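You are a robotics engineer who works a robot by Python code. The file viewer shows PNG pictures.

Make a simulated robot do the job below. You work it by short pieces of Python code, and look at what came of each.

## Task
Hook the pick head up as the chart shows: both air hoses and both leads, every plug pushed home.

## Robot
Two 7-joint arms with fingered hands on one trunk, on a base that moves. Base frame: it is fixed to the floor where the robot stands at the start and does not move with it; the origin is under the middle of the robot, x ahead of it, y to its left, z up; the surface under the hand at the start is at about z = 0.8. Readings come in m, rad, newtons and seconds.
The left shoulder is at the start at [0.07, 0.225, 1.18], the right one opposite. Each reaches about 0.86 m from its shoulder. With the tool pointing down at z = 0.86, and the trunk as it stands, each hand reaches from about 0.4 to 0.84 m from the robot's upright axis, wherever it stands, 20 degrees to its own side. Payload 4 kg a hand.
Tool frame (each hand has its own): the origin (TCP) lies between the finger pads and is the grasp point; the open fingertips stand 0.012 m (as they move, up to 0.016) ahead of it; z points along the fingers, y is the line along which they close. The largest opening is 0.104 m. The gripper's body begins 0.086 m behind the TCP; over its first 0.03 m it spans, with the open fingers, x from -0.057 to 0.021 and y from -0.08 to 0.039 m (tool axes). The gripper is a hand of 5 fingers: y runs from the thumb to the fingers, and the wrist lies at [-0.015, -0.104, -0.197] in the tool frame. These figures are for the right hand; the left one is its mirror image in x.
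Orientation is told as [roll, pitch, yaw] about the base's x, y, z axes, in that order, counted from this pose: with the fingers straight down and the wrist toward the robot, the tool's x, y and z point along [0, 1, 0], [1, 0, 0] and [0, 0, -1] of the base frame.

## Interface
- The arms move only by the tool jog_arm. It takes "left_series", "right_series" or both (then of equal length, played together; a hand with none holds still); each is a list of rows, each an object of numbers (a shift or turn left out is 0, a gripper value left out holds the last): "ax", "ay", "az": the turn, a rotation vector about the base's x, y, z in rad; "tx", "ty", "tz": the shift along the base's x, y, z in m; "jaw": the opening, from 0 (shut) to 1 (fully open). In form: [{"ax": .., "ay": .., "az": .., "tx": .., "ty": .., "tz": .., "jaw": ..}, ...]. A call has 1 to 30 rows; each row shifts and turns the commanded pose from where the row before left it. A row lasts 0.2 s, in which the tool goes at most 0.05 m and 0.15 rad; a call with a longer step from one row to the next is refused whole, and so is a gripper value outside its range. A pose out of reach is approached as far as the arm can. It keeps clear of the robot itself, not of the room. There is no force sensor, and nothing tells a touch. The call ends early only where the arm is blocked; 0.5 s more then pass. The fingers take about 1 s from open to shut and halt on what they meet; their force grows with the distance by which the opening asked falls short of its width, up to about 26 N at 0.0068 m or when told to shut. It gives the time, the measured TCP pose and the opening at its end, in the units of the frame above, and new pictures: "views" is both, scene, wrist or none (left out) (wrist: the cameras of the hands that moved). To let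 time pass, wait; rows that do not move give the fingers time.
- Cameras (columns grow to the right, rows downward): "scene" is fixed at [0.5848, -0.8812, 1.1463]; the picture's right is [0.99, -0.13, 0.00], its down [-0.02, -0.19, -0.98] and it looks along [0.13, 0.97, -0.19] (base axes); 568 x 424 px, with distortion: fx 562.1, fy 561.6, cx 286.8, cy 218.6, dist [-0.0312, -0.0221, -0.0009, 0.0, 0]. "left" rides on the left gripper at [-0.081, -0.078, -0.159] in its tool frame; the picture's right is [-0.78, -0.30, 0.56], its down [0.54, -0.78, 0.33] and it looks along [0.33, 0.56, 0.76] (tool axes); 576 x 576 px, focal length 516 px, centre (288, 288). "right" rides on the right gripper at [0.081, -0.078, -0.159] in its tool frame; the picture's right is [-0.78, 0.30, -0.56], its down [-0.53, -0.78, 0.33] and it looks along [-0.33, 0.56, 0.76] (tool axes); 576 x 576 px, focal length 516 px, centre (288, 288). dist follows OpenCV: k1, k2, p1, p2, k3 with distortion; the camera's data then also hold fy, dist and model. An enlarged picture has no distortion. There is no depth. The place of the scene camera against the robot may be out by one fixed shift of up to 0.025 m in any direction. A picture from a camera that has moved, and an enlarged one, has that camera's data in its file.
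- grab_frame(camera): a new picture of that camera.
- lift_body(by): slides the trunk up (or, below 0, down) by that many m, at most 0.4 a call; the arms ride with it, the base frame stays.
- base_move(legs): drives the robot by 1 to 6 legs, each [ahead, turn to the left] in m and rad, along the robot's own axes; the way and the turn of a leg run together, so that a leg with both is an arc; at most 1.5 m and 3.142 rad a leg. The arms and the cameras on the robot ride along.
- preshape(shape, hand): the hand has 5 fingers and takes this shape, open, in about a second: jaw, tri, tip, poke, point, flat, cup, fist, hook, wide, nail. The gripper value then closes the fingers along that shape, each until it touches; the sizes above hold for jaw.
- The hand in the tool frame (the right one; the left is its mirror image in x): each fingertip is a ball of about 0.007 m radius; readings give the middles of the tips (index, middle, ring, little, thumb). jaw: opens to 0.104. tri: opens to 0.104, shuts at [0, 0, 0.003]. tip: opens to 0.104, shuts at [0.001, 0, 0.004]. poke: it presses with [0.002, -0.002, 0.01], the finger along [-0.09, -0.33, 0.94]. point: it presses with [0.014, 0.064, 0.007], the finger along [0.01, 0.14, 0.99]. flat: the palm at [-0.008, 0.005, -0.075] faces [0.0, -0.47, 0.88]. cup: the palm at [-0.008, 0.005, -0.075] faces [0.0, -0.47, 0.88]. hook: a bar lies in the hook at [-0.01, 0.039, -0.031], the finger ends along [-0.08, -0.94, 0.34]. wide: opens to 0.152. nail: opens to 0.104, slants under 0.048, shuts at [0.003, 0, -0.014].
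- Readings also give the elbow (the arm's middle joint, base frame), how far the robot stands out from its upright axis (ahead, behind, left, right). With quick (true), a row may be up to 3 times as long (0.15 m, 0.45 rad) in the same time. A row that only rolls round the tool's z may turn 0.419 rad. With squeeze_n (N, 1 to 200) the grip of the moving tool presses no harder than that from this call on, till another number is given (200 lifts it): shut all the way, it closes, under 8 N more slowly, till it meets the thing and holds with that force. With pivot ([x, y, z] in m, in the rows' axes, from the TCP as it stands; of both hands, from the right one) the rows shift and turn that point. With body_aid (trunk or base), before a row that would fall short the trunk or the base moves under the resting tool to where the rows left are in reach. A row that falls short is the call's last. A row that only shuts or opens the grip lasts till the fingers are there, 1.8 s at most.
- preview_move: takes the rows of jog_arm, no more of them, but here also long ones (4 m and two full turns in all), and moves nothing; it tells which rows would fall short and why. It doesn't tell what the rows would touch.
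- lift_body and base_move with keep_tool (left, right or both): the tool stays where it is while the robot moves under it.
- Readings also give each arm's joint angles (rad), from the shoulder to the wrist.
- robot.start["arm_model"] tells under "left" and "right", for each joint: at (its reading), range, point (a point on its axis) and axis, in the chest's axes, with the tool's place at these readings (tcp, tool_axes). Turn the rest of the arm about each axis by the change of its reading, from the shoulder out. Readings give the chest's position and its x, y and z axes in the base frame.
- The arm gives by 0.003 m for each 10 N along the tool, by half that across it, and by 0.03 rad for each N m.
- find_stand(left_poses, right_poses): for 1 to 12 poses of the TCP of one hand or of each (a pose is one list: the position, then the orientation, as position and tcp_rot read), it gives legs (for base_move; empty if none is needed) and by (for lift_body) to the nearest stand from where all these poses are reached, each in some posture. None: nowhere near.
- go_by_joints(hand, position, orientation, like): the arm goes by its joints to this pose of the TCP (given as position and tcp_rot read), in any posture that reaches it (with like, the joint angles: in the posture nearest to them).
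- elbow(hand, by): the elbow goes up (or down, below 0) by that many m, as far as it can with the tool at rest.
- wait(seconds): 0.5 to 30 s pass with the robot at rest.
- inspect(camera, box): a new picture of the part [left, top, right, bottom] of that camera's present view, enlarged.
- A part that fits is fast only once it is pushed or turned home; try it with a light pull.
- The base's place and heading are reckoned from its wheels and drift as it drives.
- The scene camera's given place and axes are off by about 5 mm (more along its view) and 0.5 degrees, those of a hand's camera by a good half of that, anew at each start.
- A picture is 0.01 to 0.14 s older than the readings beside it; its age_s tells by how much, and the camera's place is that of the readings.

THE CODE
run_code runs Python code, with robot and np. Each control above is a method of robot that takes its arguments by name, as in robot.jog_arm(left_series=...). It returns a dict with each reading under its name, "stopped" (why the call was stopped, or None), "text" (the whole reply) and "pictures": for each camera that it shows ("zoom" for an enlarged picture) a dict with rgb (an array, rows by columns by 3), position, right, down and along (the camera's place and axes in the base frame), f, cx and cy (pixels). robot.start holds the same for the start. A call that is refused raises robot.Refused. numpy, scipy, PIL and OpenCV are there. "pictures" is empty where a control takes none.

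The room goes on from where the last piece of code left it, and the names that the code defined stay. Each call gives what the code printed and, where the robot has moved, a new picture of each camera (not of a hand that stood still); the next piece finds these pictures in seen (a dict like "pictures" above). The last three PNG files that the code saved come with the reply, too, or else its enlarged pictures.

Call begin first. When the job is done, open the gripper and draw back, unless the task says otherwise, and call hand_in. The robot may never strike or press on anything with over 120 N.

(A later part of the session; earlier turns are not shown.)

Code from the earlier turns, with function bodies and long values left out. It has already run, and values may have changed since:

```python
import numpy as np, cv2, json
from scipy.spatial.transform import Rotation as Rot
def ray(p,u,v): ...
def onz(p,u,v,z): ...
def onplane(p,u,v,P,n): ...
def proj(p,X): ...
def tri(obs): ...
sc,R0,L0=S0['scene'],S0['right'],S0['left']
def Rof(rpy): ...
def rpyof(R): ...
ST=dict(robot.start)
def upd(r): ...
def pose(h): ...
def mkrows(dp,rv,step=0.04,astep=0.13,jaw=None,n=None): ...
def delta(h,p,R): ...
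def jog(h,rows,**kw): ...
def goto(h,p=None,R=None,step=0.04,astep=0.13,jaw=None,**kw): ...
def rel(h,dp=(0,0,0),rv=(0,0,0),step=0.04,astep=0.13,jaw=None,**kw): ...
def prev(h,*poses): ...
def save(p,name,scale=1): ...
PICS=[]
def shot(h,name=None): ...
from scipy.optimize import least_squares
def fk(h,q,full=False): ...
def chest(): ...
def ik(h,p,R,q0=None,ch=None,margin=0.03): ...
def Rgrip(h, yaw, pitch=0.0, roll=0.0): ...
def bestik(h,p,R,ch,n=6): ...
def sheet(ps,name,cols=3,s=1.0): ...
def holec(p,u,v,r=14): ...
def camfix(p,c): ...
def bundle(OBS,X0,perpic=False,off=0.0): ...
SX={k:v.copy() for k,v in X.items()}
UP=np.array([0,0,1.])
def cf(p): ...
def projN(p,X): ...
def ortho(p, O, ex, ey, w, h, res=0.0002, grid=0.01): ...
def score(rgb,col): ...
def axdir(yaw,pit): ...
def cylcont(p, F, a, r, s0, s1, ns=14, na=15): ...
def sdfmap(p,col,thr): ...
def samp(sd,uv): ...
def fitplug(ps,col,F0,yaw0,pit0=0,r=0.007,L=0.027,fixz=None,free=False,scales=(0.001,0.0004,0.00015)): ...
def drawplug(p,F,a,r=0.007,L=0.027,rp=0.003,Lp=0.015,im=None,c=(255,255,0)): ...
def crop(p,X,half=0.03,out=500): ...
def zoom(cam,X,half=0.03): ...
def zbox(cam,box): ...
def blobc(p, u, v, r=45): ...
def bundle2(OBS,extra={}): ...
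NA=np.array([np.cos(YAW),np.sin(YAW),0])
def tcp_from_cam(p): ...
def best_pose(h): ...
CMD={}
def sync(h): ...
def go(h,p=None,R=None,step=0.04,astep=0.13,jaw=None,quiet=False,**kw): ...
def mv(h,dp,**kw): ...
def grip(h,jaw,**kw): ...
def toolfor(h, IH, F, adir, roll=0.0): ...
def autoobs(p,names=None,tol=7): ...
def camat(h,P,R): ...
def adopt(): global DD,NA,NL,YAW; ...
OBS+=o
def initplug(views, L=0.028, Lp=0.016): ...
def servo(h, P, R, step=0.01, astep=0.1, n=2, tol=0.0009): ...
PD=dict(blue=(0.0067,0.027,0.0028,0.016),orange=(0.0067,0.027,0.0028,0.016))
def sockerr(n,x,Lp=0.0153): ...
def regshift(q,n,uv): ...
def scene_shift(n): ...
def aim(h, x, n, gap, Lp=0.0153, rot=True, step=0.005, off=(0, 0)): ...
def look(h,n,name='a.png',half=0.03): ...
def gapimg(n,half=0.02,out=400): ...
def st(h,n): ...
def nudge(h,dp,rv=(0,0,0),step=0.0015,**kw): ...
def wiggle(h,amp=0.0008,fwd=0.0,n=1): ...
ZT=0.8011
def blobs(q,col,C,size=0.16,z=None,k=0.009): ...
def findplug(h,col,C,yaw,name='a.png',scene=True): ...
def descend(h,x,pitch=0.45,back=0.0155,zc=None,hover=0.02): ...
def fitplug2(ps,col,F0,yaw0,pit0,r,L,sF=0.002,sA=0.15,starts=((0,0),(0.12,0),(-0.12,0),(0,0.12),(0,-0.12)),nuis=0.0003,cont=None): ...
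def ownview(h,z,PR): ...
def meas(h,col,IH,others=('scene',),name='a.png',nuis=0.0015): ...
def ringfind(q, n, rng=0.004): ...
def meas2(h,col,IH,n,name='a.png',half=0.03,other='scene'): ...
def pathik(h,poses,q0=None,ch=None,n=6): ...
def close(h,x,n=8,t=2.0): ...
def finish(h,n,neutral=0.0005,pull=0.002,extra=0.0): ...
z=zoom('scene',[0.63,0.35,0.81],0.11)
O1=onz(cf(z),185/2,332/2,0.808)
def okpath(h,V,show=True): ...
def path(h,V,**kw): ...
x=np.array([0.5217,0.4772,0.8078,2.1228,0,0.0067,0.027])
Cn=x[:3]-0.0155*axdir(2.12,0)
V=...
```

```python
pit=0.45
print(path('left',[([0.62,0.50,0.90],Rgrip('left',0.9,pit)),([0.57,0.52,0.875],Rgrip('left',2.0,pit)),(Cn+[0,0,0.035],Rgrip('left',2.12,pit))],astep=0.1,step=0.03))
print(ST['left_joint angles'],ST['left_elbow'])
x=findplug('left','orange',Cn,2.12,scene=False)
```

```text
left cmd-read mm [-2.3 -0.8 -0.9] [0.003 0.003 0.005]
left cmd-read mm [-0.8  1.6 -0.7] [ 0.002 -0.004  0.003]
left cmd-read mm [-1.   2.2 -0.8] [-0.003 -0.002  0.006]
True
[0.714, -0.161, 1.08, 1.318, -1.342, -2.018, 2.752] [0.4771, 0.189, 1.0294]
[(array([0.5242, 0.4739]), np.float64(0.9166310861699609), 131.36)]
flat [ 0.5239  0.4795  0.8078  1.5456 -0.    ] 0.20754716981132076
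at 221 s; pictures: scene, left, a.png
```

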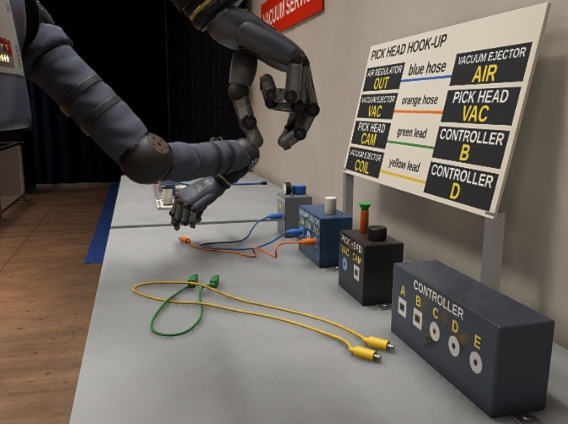

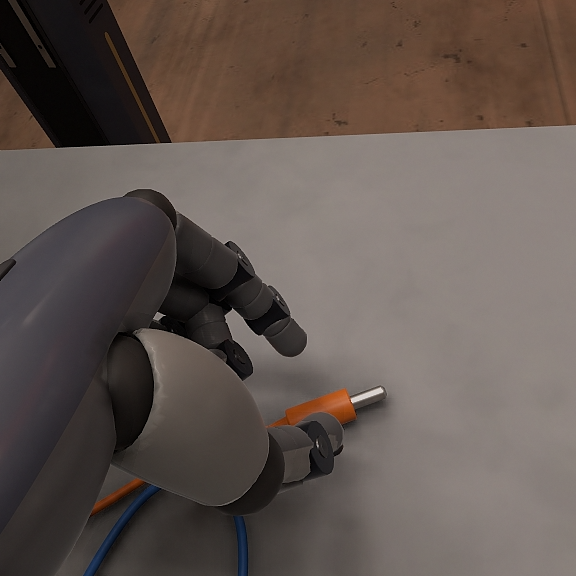

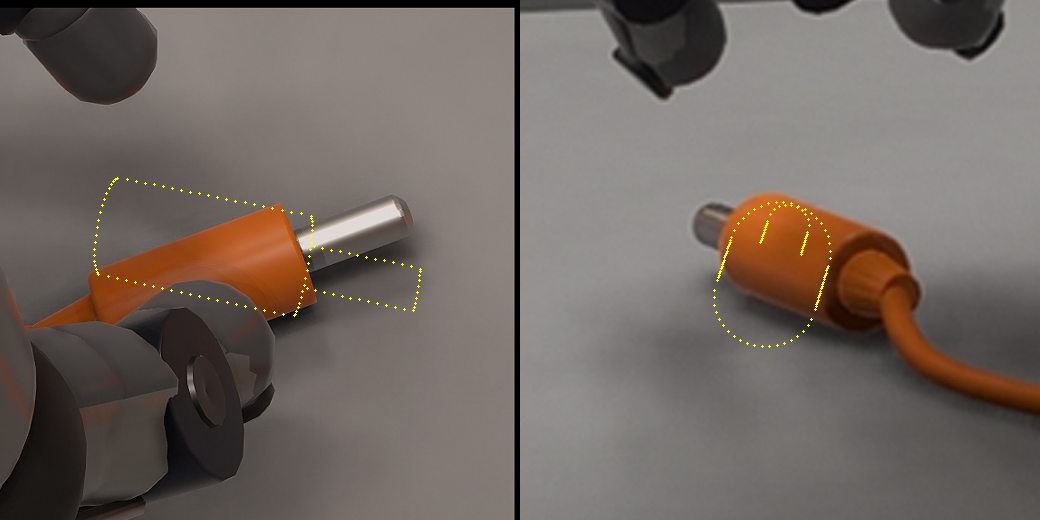

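```python
def refit(h,col,x):
    r,L,rp,Lp=PD[col];Cn=x[:3]-0.012*axdir(*x[3:5])
    q=cf(ownview(h,zoom(h,Cn,0.035),best_pose(h)))
    x,g=fitplug([q],col,x[:3],x[3],r=r,L=L,fixz=ZT+r,scales=(0.0008,0.0003));print('flat',x[:5],g)
    return x,g,drawplug(crop(q,Cn,0.035,520),x[:3],axdir(*x[3:5]),r,L,rp,Lp)
x,g,im=refit('left','orange',np.array([0.5217,0.4772,0.8078,2.1228,0,0.0067,0.027]))
assert g>0.5 and abs(x[3]-2.12)<0.06
grip('left',0.24)
Cn,Pg,Rg=descend('left',x,zc=ZT+0.0055)
zo=zoom('left',Cn,0.035)
IH=close('left',x,n=10);print(IH)
sheet([im,zo],'a.png',cols=2)
mv('left',[0,0,0.015],step=0.005)
IH,x,qs=meas('left','orange',IH,name='b.png')
```

```text
flat [ 0.5221  0.4786  0.8078  2.1157 -0.0001] 0.7169811320754716
width 0.025 [[-0.0013, 0.0199, 0.0045], [0.0077, -0.0031, -0.0473], [0.0008, -0.0187, 0.0029]]
left at [0.5312 0.4633 0.8305] err mm [-0.3  0.7 -0.8] [-0.001  0.001  0.002]
down err [-0.4 -0.8 -2.7]
width 0.0085 [[-0.0018, 0.0125, 0.0052], [0.0077, -0.0031, -0.0473], [-0.0016, -0.0127, 0.0026]]
w 0.0096 [[-0.001, 0.0095, 0.0044], [-0.0016, -0.0127, 0.0026]]
{'F': array([-0.0131,  0.0009,  0.0115]), 'a': array([-0.9003,  0.0012,  0.4352])}
left cmd-read mm [-1.9  0.  -1. ] [ 0.001 -0.004  0.004]
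plug [ 0.5263  0.4806  0.8222  2.0679 -0.0036] good 0.57 in hand {'F': array([-0.0131, -0.0033,  0.0084]), 'a': array([-0.899 , -0.0488,  0.4353])} w 0.0116
at 227 s; pictures: scene, left, a.png, b.png
```

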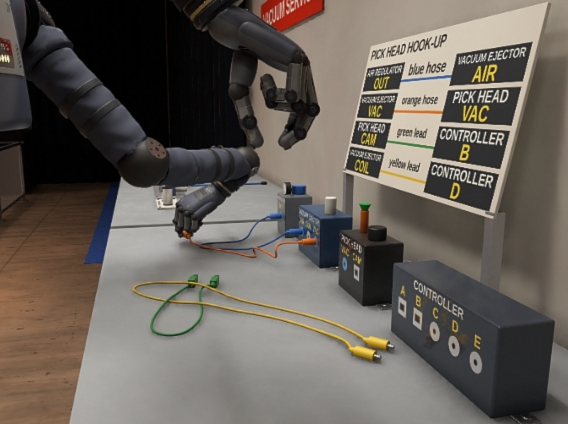

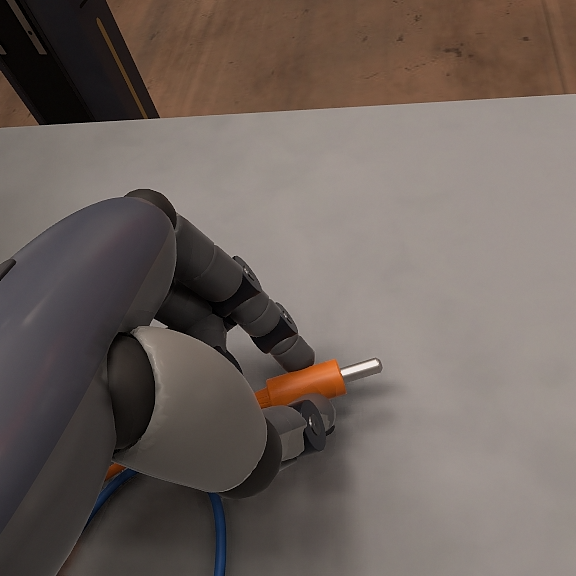

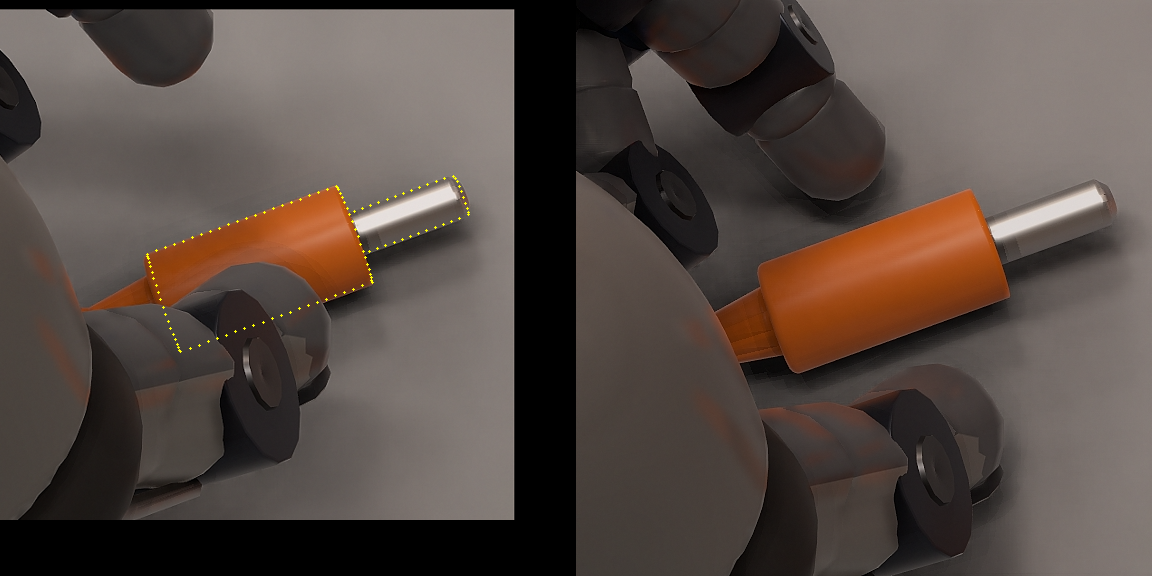

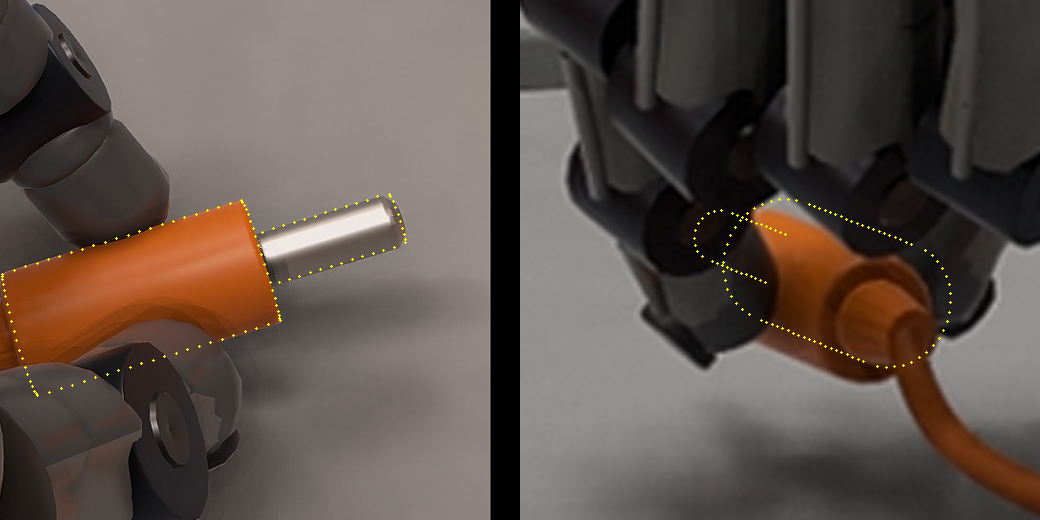

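```python
sync('right')
print(path('right',[([0.58,-0.36,1.14],Rof([0,0,0]))]))
IH=dict(F=np.array([-0.0128,-0.002,0.0112]),a=np.array([-0.898,-0.02,0.44]))
Pt,Rt=toolfor('left',IH,SX['PV']-0.04*NA,NA)
V=[([0.535,0.47,0.85],Rgrip('left',1.9,0.45)),([0.52,0.43,0.86],Rgrip('left',1.0,0.45)),([0.54,0.33,0.865],Rgrip('left',0.2,0.45)),([0.62,0.17,0.87],Rgrip('left',-0.1,0.45)),(Pt-0.05*NA+0.01*UP,Rt),(Pt,Rt),(Pt+0.055*NA,Rt)]
okpath('left',V);pathik('left',V)
```

```text
right cmd-read mm [1.5 0.3 1.1] [ 0.    -0.003 -0.003]
True
left hand would fall short: row 4, 5, 6, 7, 8, 9, 10, 11, 12, 13 (row 4: the arm would meet the robot's body; short by 0.008 m and 0.157 rad; another posture of the arm reaches the last pose; with body_aid the robot looks for a place from which the rows are in reach)
[0.535 0.47  0.85 ] [ 0.66 -0.2   1.    1.39 -1.37 -1.95  2.57] 0.0 [0.46 0.18 1.02]
[0.52 0.43 0.86] [ 0.12 -0.37  0.54  1.96 -1.15 -1.66  1.93] 0.0 [0.31 0.11 0.96]
[0.54  0.33  0.865] [-0.32 -0.33  0.13  2.24 -0.88 -1.38  1.58] 0.0 [0.17 0.12 0.97]
[0.62 0.17 0.87] [-0.2  -0.37 -0.25  2.02 -1.05 -1.43  1.63] 0.0 [0.21 0.1  0.97]
[0.721 0.055 0.866] [ 0.35 -0.37 -0.46  1.31 -0.95 -1.83  2.21] 0.0 [0.37 0.1  0.99]
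[0.77  0.061 0.856] [ 0.51 -0.37 -0.39  1.07 -0.89 -1.74  2.27] 0.0 [0.42 0.1  1.01]
[0.825 0.068 0.856] [ 0.72 -0.37 -0.34  0.75 -0.8  -1.63  2.35] 0.0 [0.47 0.1  1.05]
at 228 s; pictures: scene, right, left
```

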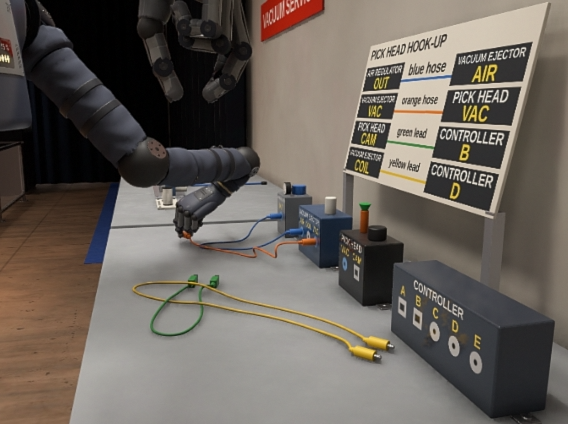

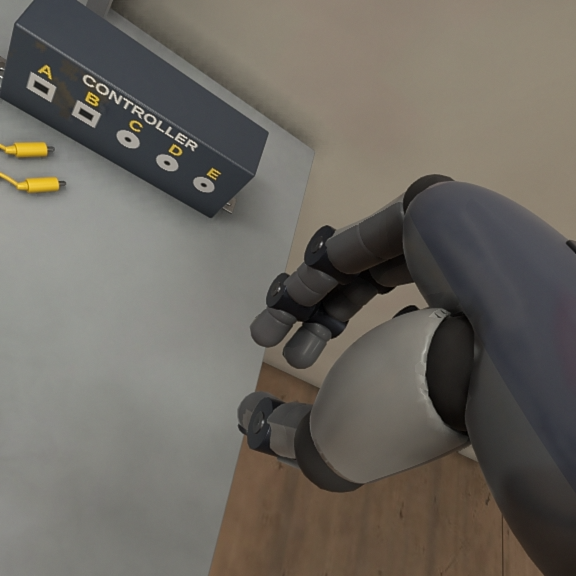

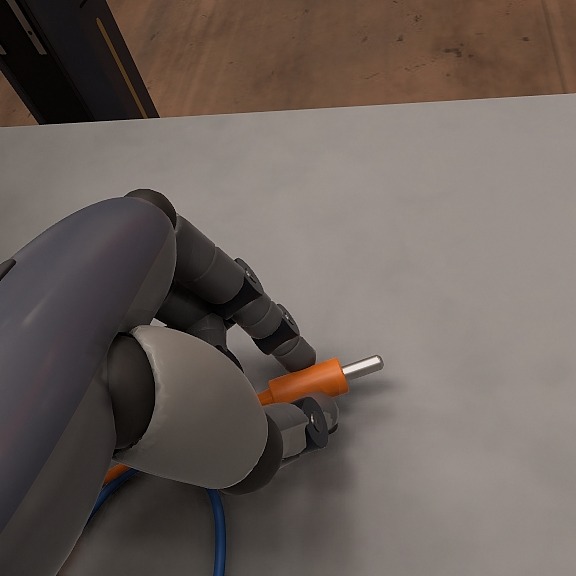

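```python
V=[([0.545,0.48,0.85],Rgrip('left',1.9,0.45)),([0.54,0.48,0.86],Rgrip('left',0.7,0.45)),([0.55,0.38,0.865],Rgrip('left',0.1,0.45)),([0.62,0.20,0.87],Rgrip('left',-0.3,0.45)),(Pt-0.05*NA+0.01*UP,Rt),(Pt,Rt),(Pt+0.055*NA,Rt)]
for k in range(2,8): okpath('left',V[:k])
print(robot.find_stand(left_poses=[list(P)+list(rpyof(R)) for P,R in V[-3:]])['text'])
```

```text
every row is in reach
every row is in reach
every row is in reach
left hand would fall short: row 11 (row 11: the arm would meet the robot's body; short by 0.03 m and 0.07 rad; the last pose is in reach with the trunk moved by 0.05 m; with body_aid the robot looks for a place from which the rows are in reach)
left hand would fall short: row 11 (row 11: the arm would meet the robot's body; short by 0.03 m and 0.07 rad; another posture of the arm reaches the last pose; with body_aid the robot looks for a place from which the rows are in reach)
left hand would fall short: row 11 (row 11: the arm would meet the robot's body; short by 0.03 m and 0.07 rad; another posture of the arm reaches the last pose; with body_aid the robot looks for a place from which the rows are in reach)
legs: [[0.0, -1.107], [0.1677, 0.0], [0.0, 1.107]]
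by: 0.0
at 229 s; pictures: scene
```

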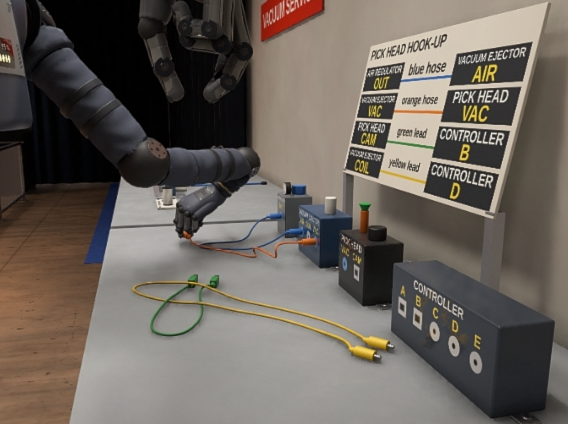

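```python
ims=[]
for P,R in V[:3]+[([0.64,0.22,0.87],Rgrip('left',-0.2,0.45))]:
    assert okpath('left',[(P,R)],False)
    go('left',P,R,step=0.025,astep=0.12);ims.append(zbox('scene',[150,170,390,350]))
print(ST['left_grip_width'],ST['left_joint angles'],ST['left_elbow'])
sheet(ims,'a.png',cols=2)
for mid in ([([0.75,0.12,0.865],Rgrip('left',-0.1,0.45))],[([0.74,0.08,0.865],Rgrip('left',-0.2,0.45))]):
    okpath('left',mid+[(Pt,Rt)]);okpath('left',mid+[(Pt,Rt),(Pt+0.02*NA,Rt),(Pt+0.05*NA,Rt)])
```

```text
left cmd-read mm [-1.5  0.4 -0.5] [-0.003  0.002  0.007]
left cmd-read mm [-1.3  1.  -0.3] [-0.007  0.005  0.009]
left cmd-read mm [-0.7  1.6  1.3] [-0.002 -0.004  0.008]
left cmd-read mm [0.6 1.1 0.5] [-0.003  0.002  0.002]
0.0074 [-0.031, 0.183, -0.431, 2.065, -0.592, -1.698, 1.824] [0.2597, 0.2773, 0.9426]
every row is in reach
every row is in reach
every row is in reach
every row is in reach
at 236 s; pictures: scene, left, a.png
```

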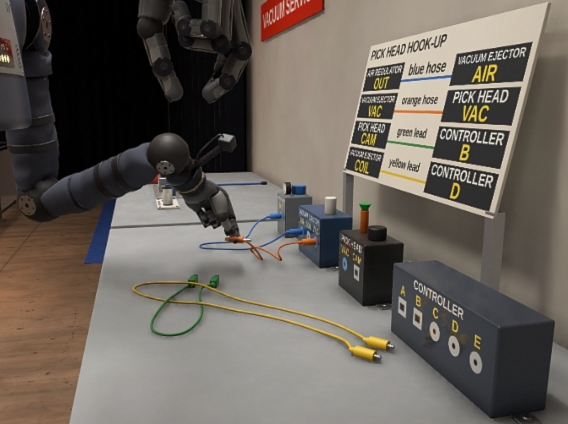

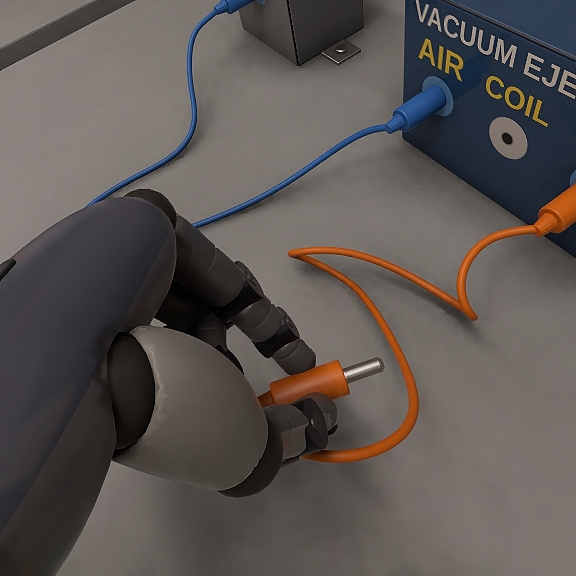

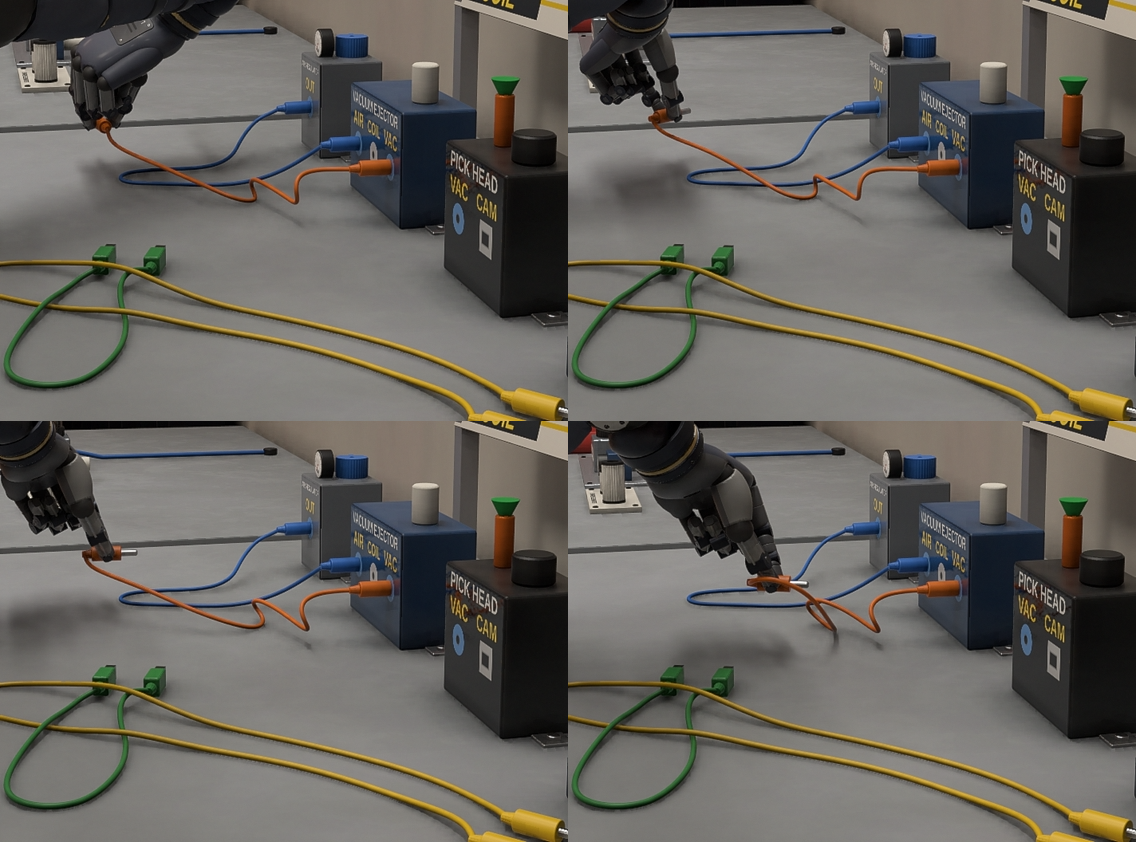

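```python
ims=[]
V=[([0.64,0.24,0.95],Rgrip('left',-0.1,0.45)),([0.70,0.17,0.94],Rgrip('left',-0.15,0.45)),([0.745,0.10,0.91],Rgrip('left',-0.15,0.45))]
assert okpath('left',V+[(Pt,Rt)])
for P,R in V:
    go('left',P,R,step=0.025,astep=0.12);ims.append(zbox('scene',[190,150,390,300]))
print(ST['left_grip_width'],ST['left_joint angles'],ST['left_elbow'])
sheet(ims,'a.png',cols=3)
```

```text
every row is in reach
left cmd-read mm [-1.8 -0.1  0. ] [-0.001  0.003  0.008]
left cmd-read mm [ 0.7  0.4 -2.1] [-0.006  0.003  0.003]
left cmd-read mm [0.  1.3 0.5] [-0.006  0.003  0.001]
0.0072 [0.442, -0.038, -0.658, 1.602, -0.567, -1.887, 1.993] [0.408, 0.2012, 0.979]
at 240 s; pictures: scene, left, a.png
```

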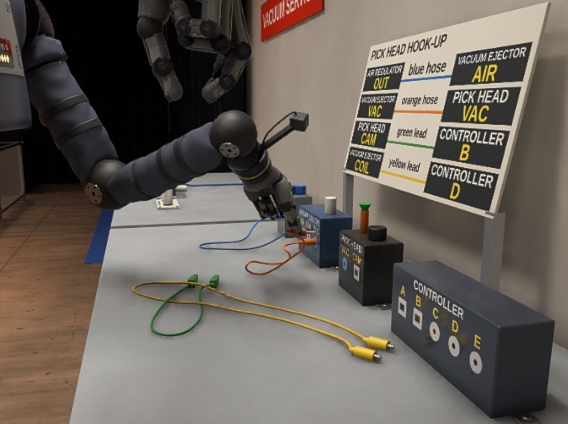

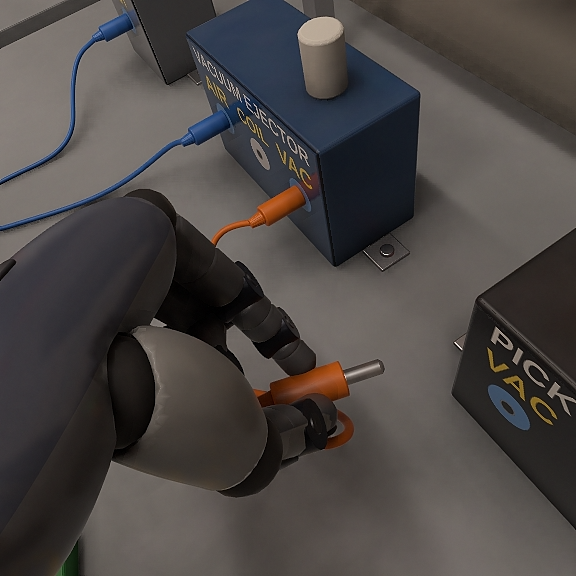

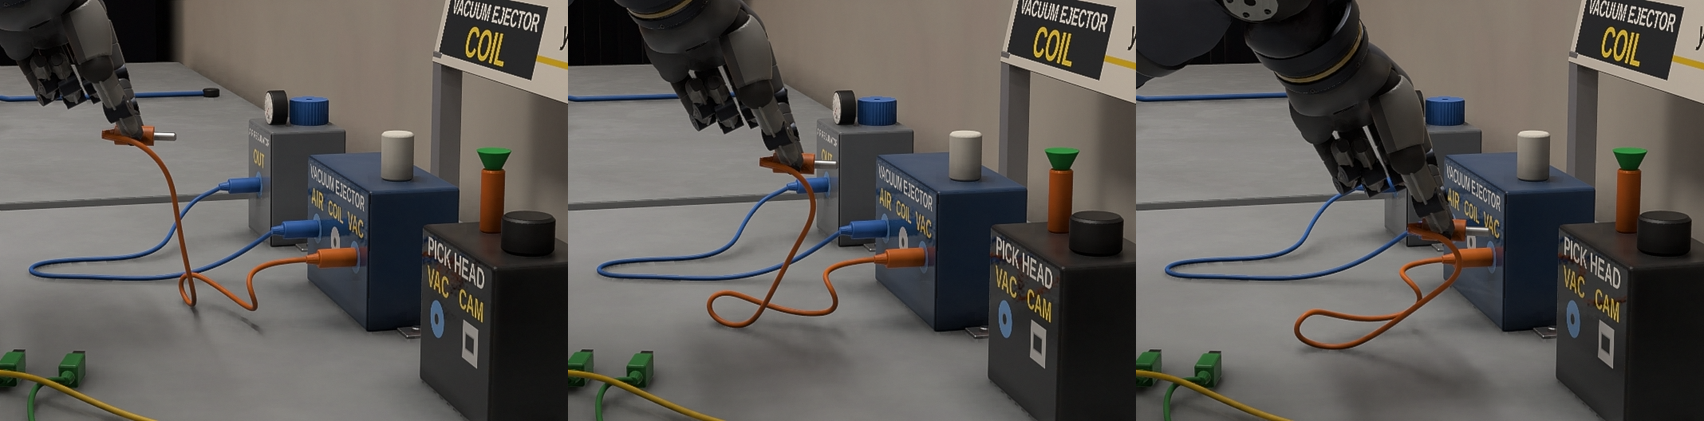

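```python
go('left',Pt+0.02*UP-0.005*NA,Rt,step=0.02,astep=0.1)
servo('left',Pt,Rt,step=0.012,n=1)
IH,x,qs=meas2('left','orange',IH,'PV',half=0.045)
save(zbox('scene',[230,200,390,320]),'b.png',1.5);print(ST['left_joint angles'],ST['left_elbow'])
```

```text
left cmd-read mm [-0.2  1.1  0. ] [-0.005  0.003  0.006]
left at [0.7694 0.0623 0.856 ] err mm [ 0.8 -0.8 -0.5] [ 0.003 -0.007  0.005]
shift [0.4 0.8 0.5] 1.0 [-0.3  0.1 -0. ] 1.0 good 0.57 in hand {'F': array([-0.0113, -0.0027,  0.014 ]), 'a': array([-0.8842, -0.0593,  0.4633])} w 0.0062
tip from PV along,left,up mm [-25.05   0.16  -2.94] yaw,pitch -0.045 -0.034
[0.642, -0.164, -0.785, 1.082, -0.407, -1.897, 2.473] [0.46, 0.1554, 1.02]
at 247 s; pictures: scene, left, a.png, b.png
```

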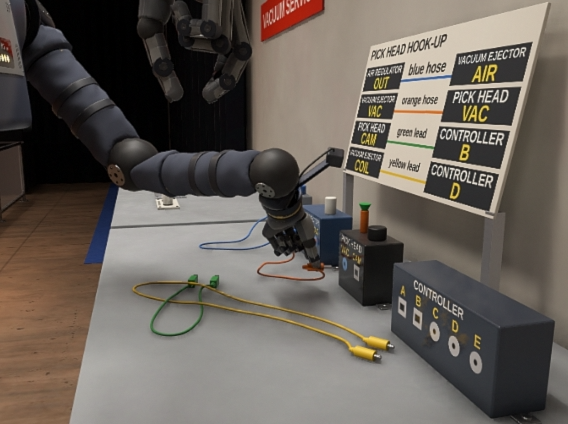

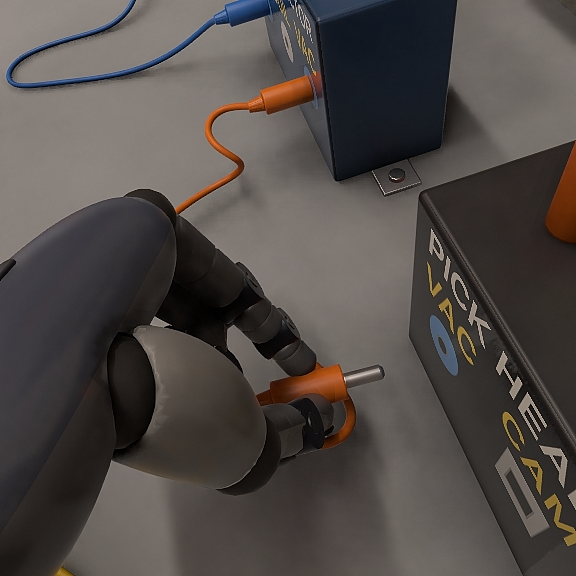

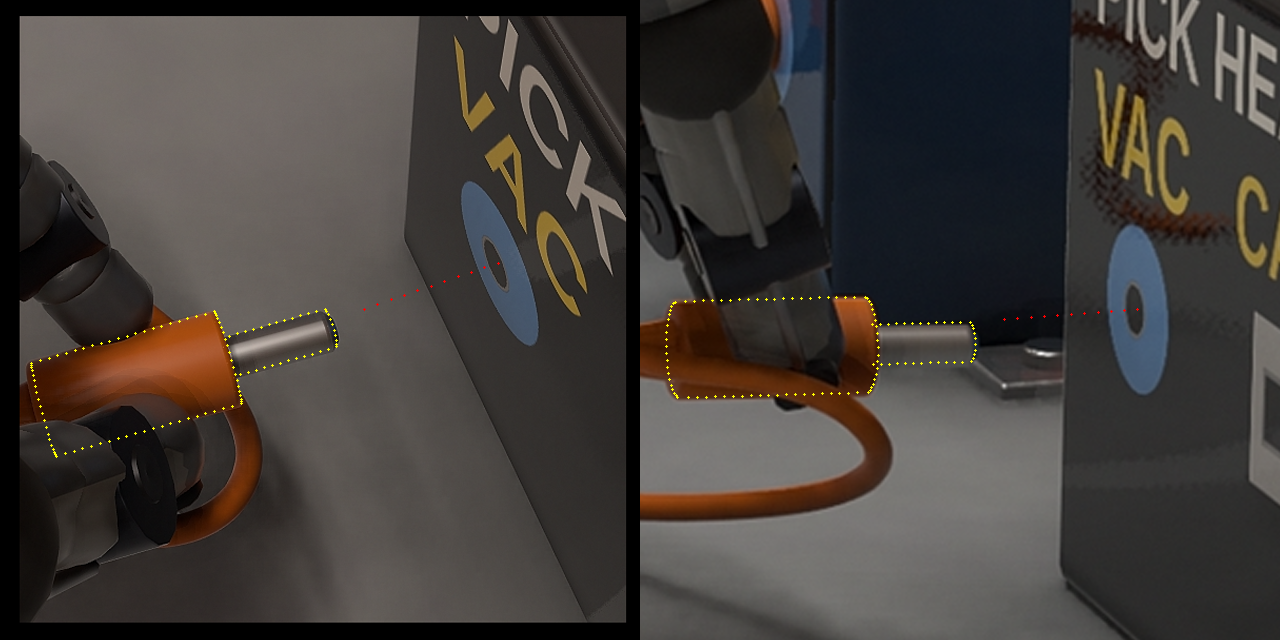

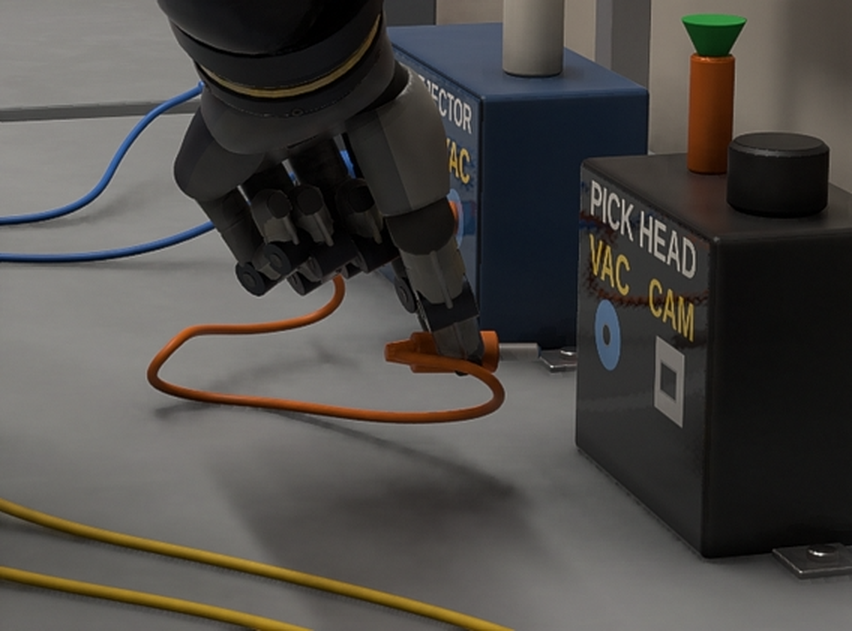

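```python
aim('left',x,'PV',0.005,off=(0,0.0))
IH,x,qs=meas2('left','orange',IH,'PV');print(ST['left_joint angles'],ST['left_elbow'])
```

```text
shift [0.4 0.6 0.3] 1.0 [-0.3  0.1  0. ] 1.0 good 0.02 in hand {'F': array([-0.0106, -0.0033,  0.014 ]), 'a': array([-0.8923, -0.043 ,  0.4494])} w 0.0
tip from PV along,left,up mm [-4.66 -0.81 -0.35] yaw,pitch 0.021 0.017
[0.745, -0.166, -0.866, 0.953, -0.283, -1.873, 2.592] [0.4829, 0.1563, 1.0407]
at 248 s; pictures: scene, left, a.png
```

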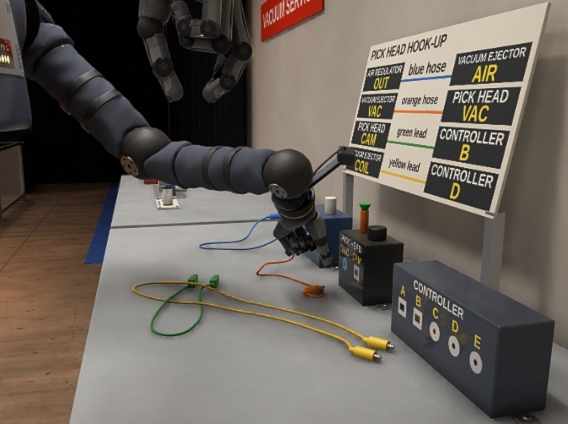

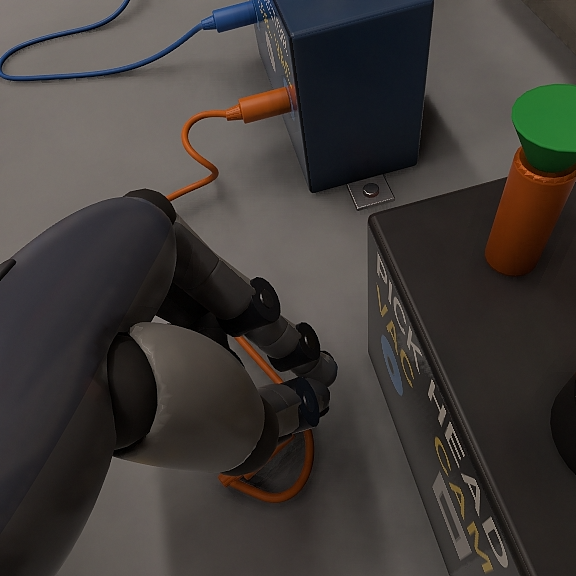

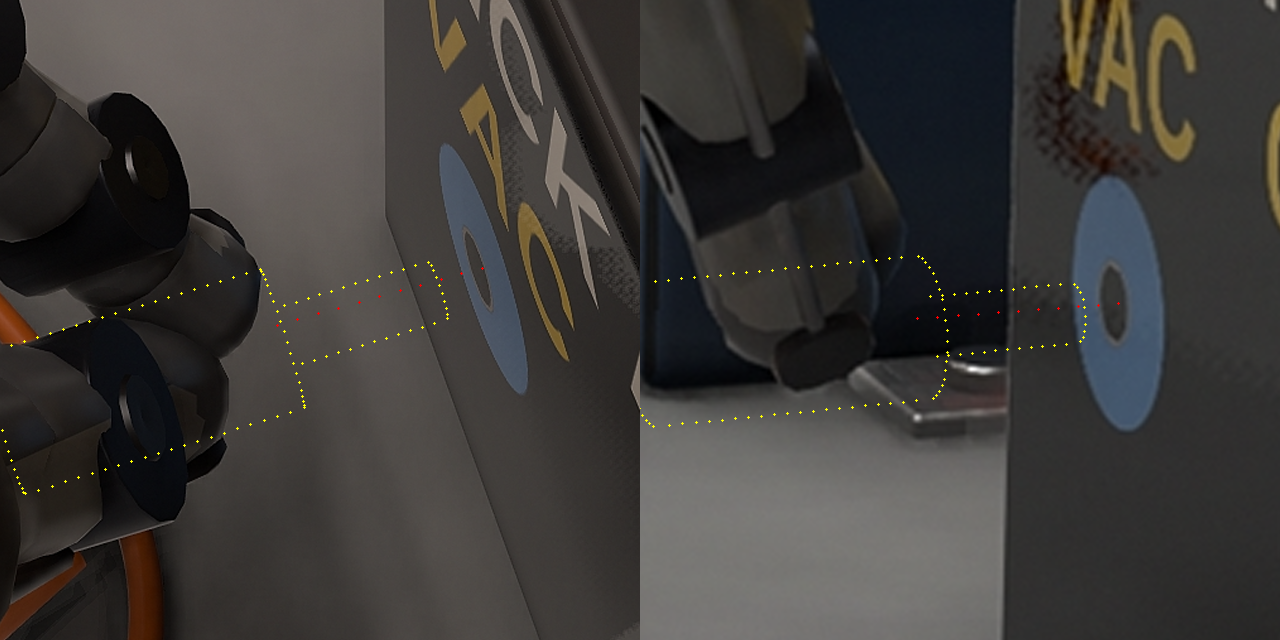

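```python
grip('left',0.3,squeeze_n=200)
path('left',[([0.75,0.10,0.90],Rgrip('left',-0.15,0.45)),([0.72,0.14,0.91],Rgrip('left',-0.9,0.3))],step=0.02)
p=shot('left')
z=zoom('scene',[0.76,0.06,0.81],0.06);save(z,'a.png',1.5)
save(ortho(cf(p),[0.76,0.07,0.808],[0,-1,0],[1,0,0],0.2,0.2,0.00025),'b.png')
```

```text
width 0.032 [[-0.0005, 0.0234, 0.0031], [0.0092, -0.0038, -0.0474], [0.0006, -0.0241, 0.0029]]
left cmd-read mm [-1.8  2.   1. ] [-0.006  0.001  0.008]
left cmd-read mm [-3.1  2.1  0.3] [-0.002  0.001  0.009]
at 254 s; pictures: scene, left, a.png, b.png
```

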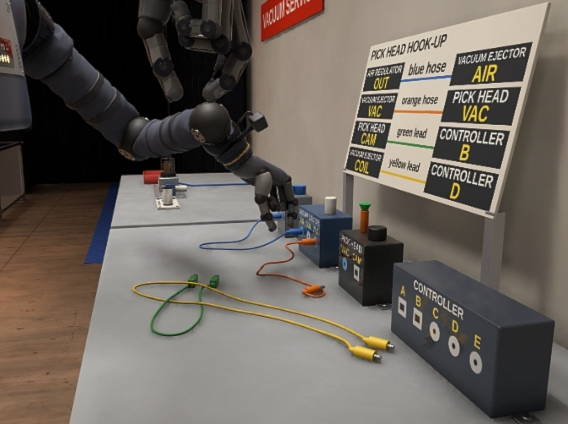

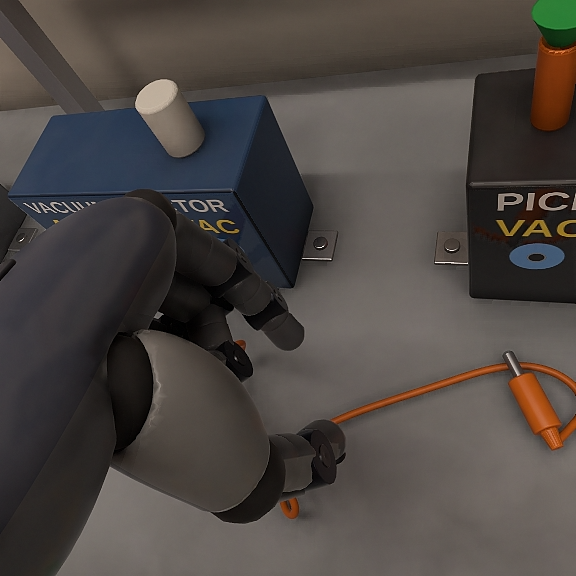

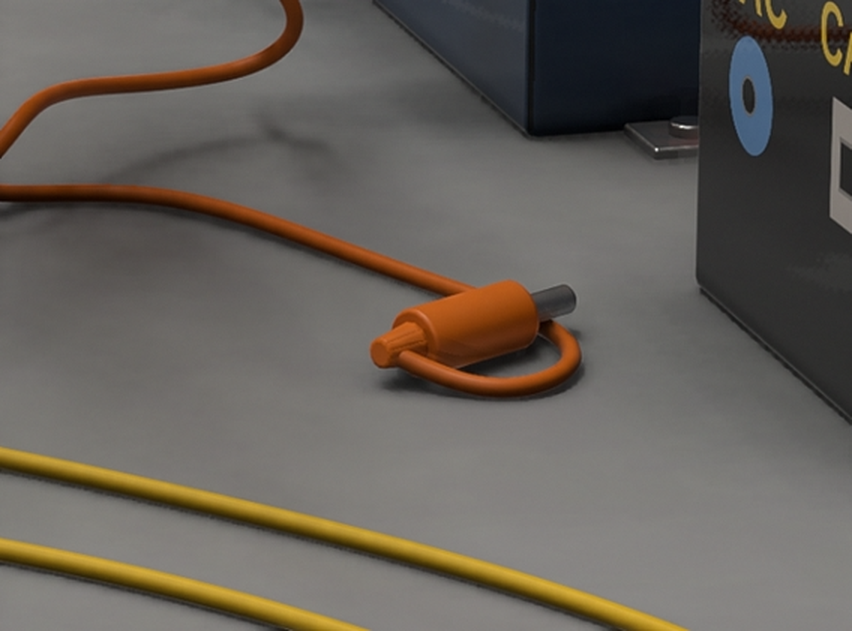

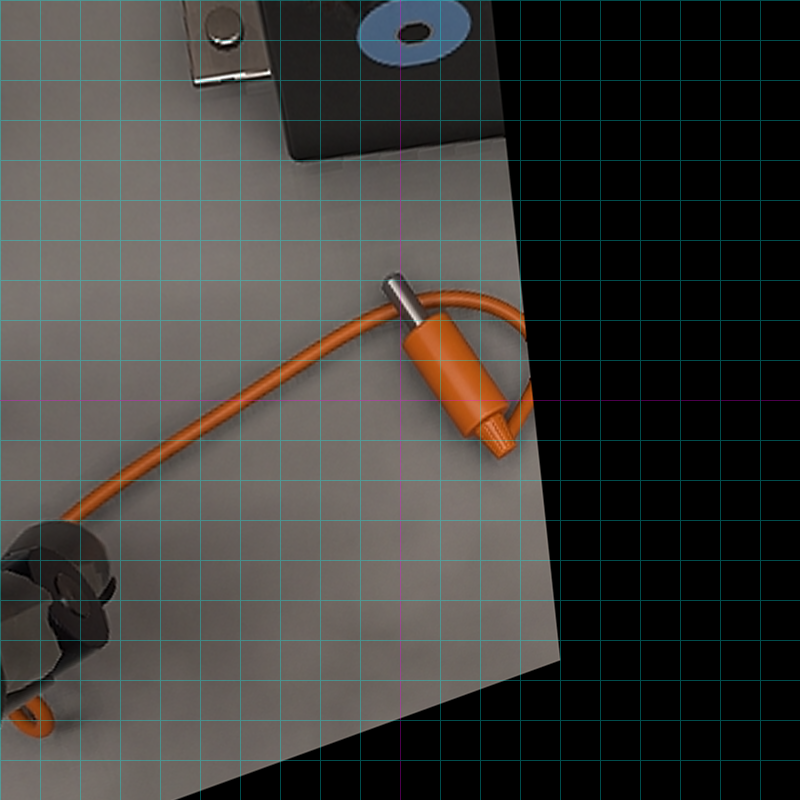

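```python
path('left',[([0.735,0.10,0.90],Rgrip('left',-0.9,0.3))],step=0.02)
p=shot('left');o=autoobs(p);OBS+=o;print(o)
q=cf(zoom('left',[0.768,0.05,0.808],0.045));qs=cf(zoom('scene',[0.768,0.05,0.808],0.04))
x,g=fitplug2([q,qs],'orange',[0.7775,0.063,0.809],0.56,0.0,0.0067,0.027,nuis=0.0005);print(x,g)
a=axdir(x[3],0)
sheet([ortho(q,np.r_[x[:2],0.803]-0.0155*a,np.cross(a,UP),a,0.1,0.1,0.0002),drawplug(crop(q,x[:3],0.04,500),x[:3],axdir(*x[3:5]),0.0067,0.027),drawplug(crop(qs,x[:3],0.04,500),x[:3],axdir(*x[3:5]),0.0067,0.027)],'a.png',cols=3)
Cn=x[:3]-0.0155*a
for pit in (0.45,0.25):
    okpath('left',[([0.77,0.08,0.88],Rgrip('left',0,pit)),(Cn+[0,0,0.03],Rgrip('left',x[3],pit)),(Cn,Rgrip('left',x[3],pit))])
```

```text
left cmd-read mm [-1.2  1.9  1.7] [-0.002 -0.     0.006]
[(43, 'PV', array([443.8765, 259.3241]))]
[ 0.777   0.0625  0.8102  0.5952 -0.0076  0.0067  0.027 ] 0.8360655737704918
left hand would fall short: row 6 (row 6: the arm would meet the robot's body; short by 0.03 m and 0.035 rad; the last pose is in reach with the trunk moved by -0.15 m; with body_aid the robot looks for a place from which the rows are in reach)
left hand would fall short: row 6 (row 6: the arm would meet the robot's body; short by 0.029 m and 0.017 rad; the last pose is in reach with the trunk moved by -0.05 m; with body_aid the robot looks for a place from which the rows are in reach)
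at 255 s; pictures: scene, left, a.png
```

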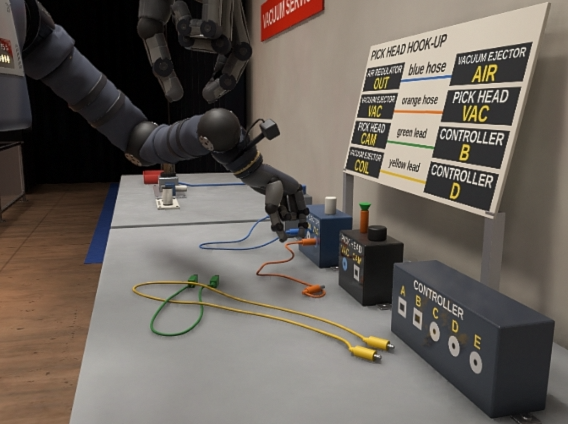

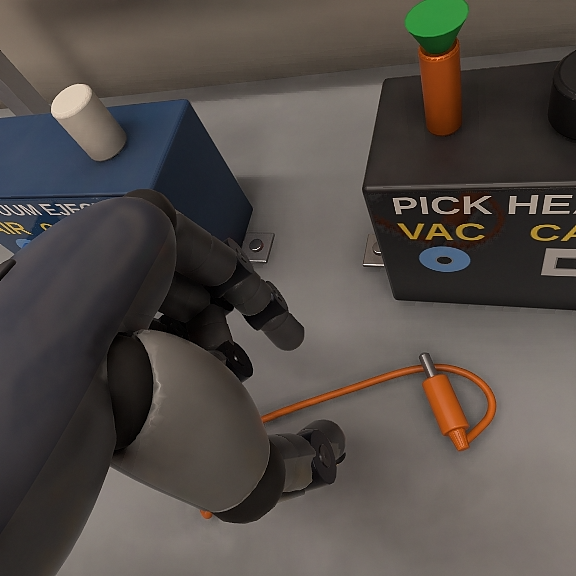

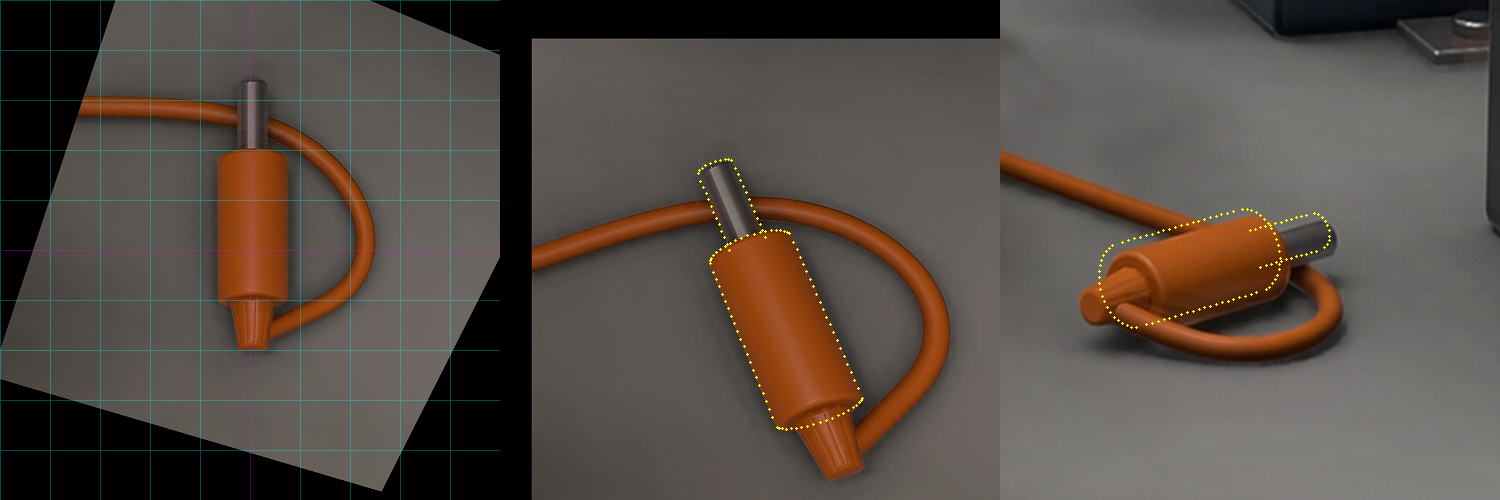

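```python
ODO=dict(R=np.eye(3),t=np.zeros(3))   # reckoned frame -> my fixed frame
def pose(h): return ODO['R']@np.array(ST[h+'_position'],float)+ODO['t'],ODO['R']@Rof(ST[h+'_tcp_rot'])
def chest(): return ODO['R']@np.array(ST['chest position'])+ODO['t'],ODO['R']@np.array(ST['chest axes']).T
def odo(p):
    if p['cam']!='scene':
        p['position']=ODO['R']@p['position']+ODO['t']
        for k in('right','down','along'):p[k]=ODO['R']@p[k]
        p['tcp']=pose(p['cam'])
    return p
def shot(h,name=None):
    r=robot.grab_frame(camera=h);p=dict(r['pictures'][h]);p['cam']=h;odo(p)
    PICS.append(p);p['i']=len(PICS)-1
    if name: save(p,name)
    return p
def zoom(cam,X,half=0.03):
    b=cf(shot(cam)) if cam!='scene' else cf(dict(sc,cam='scene'))
    if cam!='scene': PICS.pop()
    u,v=proj(b,X);H,W=b['rgb'].shape[:2]
    h=min(max(half*b['f']/((np.array(X)-b['position'])@b['along']),H/12),H/2)
    hx=h*W/H
    u=np.clip(u,hx,W-hx);v=np.clip(v,h,H-h)
    r=robot.inspect(camera=cam,box=[int(round(u-hx)),int(round(v-h)),int(round(u+hx)),int(round(v+h))])
    p=dict(r['pictures']['zoom']);p['cam']=cam
    return odo(p)
def reodo(ps,names):
    ob=[]
    for p in ps:
        q=cf(ownview(p['cam'],p,p['best']))
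        for n in names:
            o=ringfind(q,n,0.008)
            if o and o[1]>0.85: ob.append((q,n,o[0]));print(n,(o[0]-proj(q,SX[n])).round(1),round(o[1],2))
    c=chest()[0]*[1,1,0]
    def T(x):
        R=Rot.from_euler('z',x[2]).as_matrix();return R,c-R@c+[x[0],x[1],0]
    def f(x):
        R,t=T(x);return np.r_[np.concatenate([(proj(q,R.T@(SX[n]-t))-uv)/1.0 for q,n,uv in ob]),x/[0.003,0.003,0.01]]
    s=least_squares(f,np.zeros(3),x_scale=0.001);R,t=T(s.x);print('odo',s.x,'rms',s.fun[:-3].std())
    ODO['R'],ODO['t']=R@ODO['R'],R@ODO['t']+t
    sync('left');sync('right')
def bshot(h):
    p=shot(h);PICS.pop();p['best']=best_pose(h);return p
xo=x.copy()
path('left',[([0.70,0.16,0.94],Rgrip('left',-0.6,0.35))])
r=upd(robot.base_move(legs=[[0,-0.33]]));print(r['robot x, y, heading'])
sync('left');sync('right')
ps=[bshot('left')]
path('left',[([0.72,0.13,0.91],Rgrip('left',-0.7,0.35))]);ps.append(bshot('left'))
path('left',[([0.74,0.06,0.90],Rgrip('left',-0.2,0.55))]);ps.append(bshot('left'))
reodo(ps,['PV','CAM','COIL','A','B']);sheet(ps,'a.png',cols=3,s=0.7)
for pit in (0.45,):
    okpath('left',[(Cn+[0,0,0.03],Rgrip('left',x[3],pit)),(Cn,Rgrip('left',x[3],pit)),(Pt,Rt),(Pt+0.05*NA,Rt)])
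```

```text
left cmd-read mm [-2.6 -0.1 -1.5] [-0.002 -0.002  0.007]
[0.1873, -0.0012, -0.329]
left cmd-read mm [-2.7 -0.2 -1.1] [0.002 0.001 0.005]
left cmd-read mm [ 0.3  1.3 -0.3] [-0.006 -0.002  0.004]
PV [1.  2.1] 0.94
CAM [0.5 2.3] 1.0
PV [-0.4  2.2] 0.89
COIL [0.7 1.3] 0.92
PV [-1.1  2.5] 1.0
CAM [-1.5  2.6] 1.0
COIL [-0.4  2.1] 1.0
odo [ 0.0014 -0.0006  0.002 ] rms 0.5339395879925918
left hand would fall short: row 3 (row 3: the arm would meet the robot's body; short by 0.018 m and 0.227 rad; another posture of the arm reaches the last pose; with body_aid the robot looks for a place from which the rows are in reach)
at 261 s; pictures: scene, right, left, a.png
```

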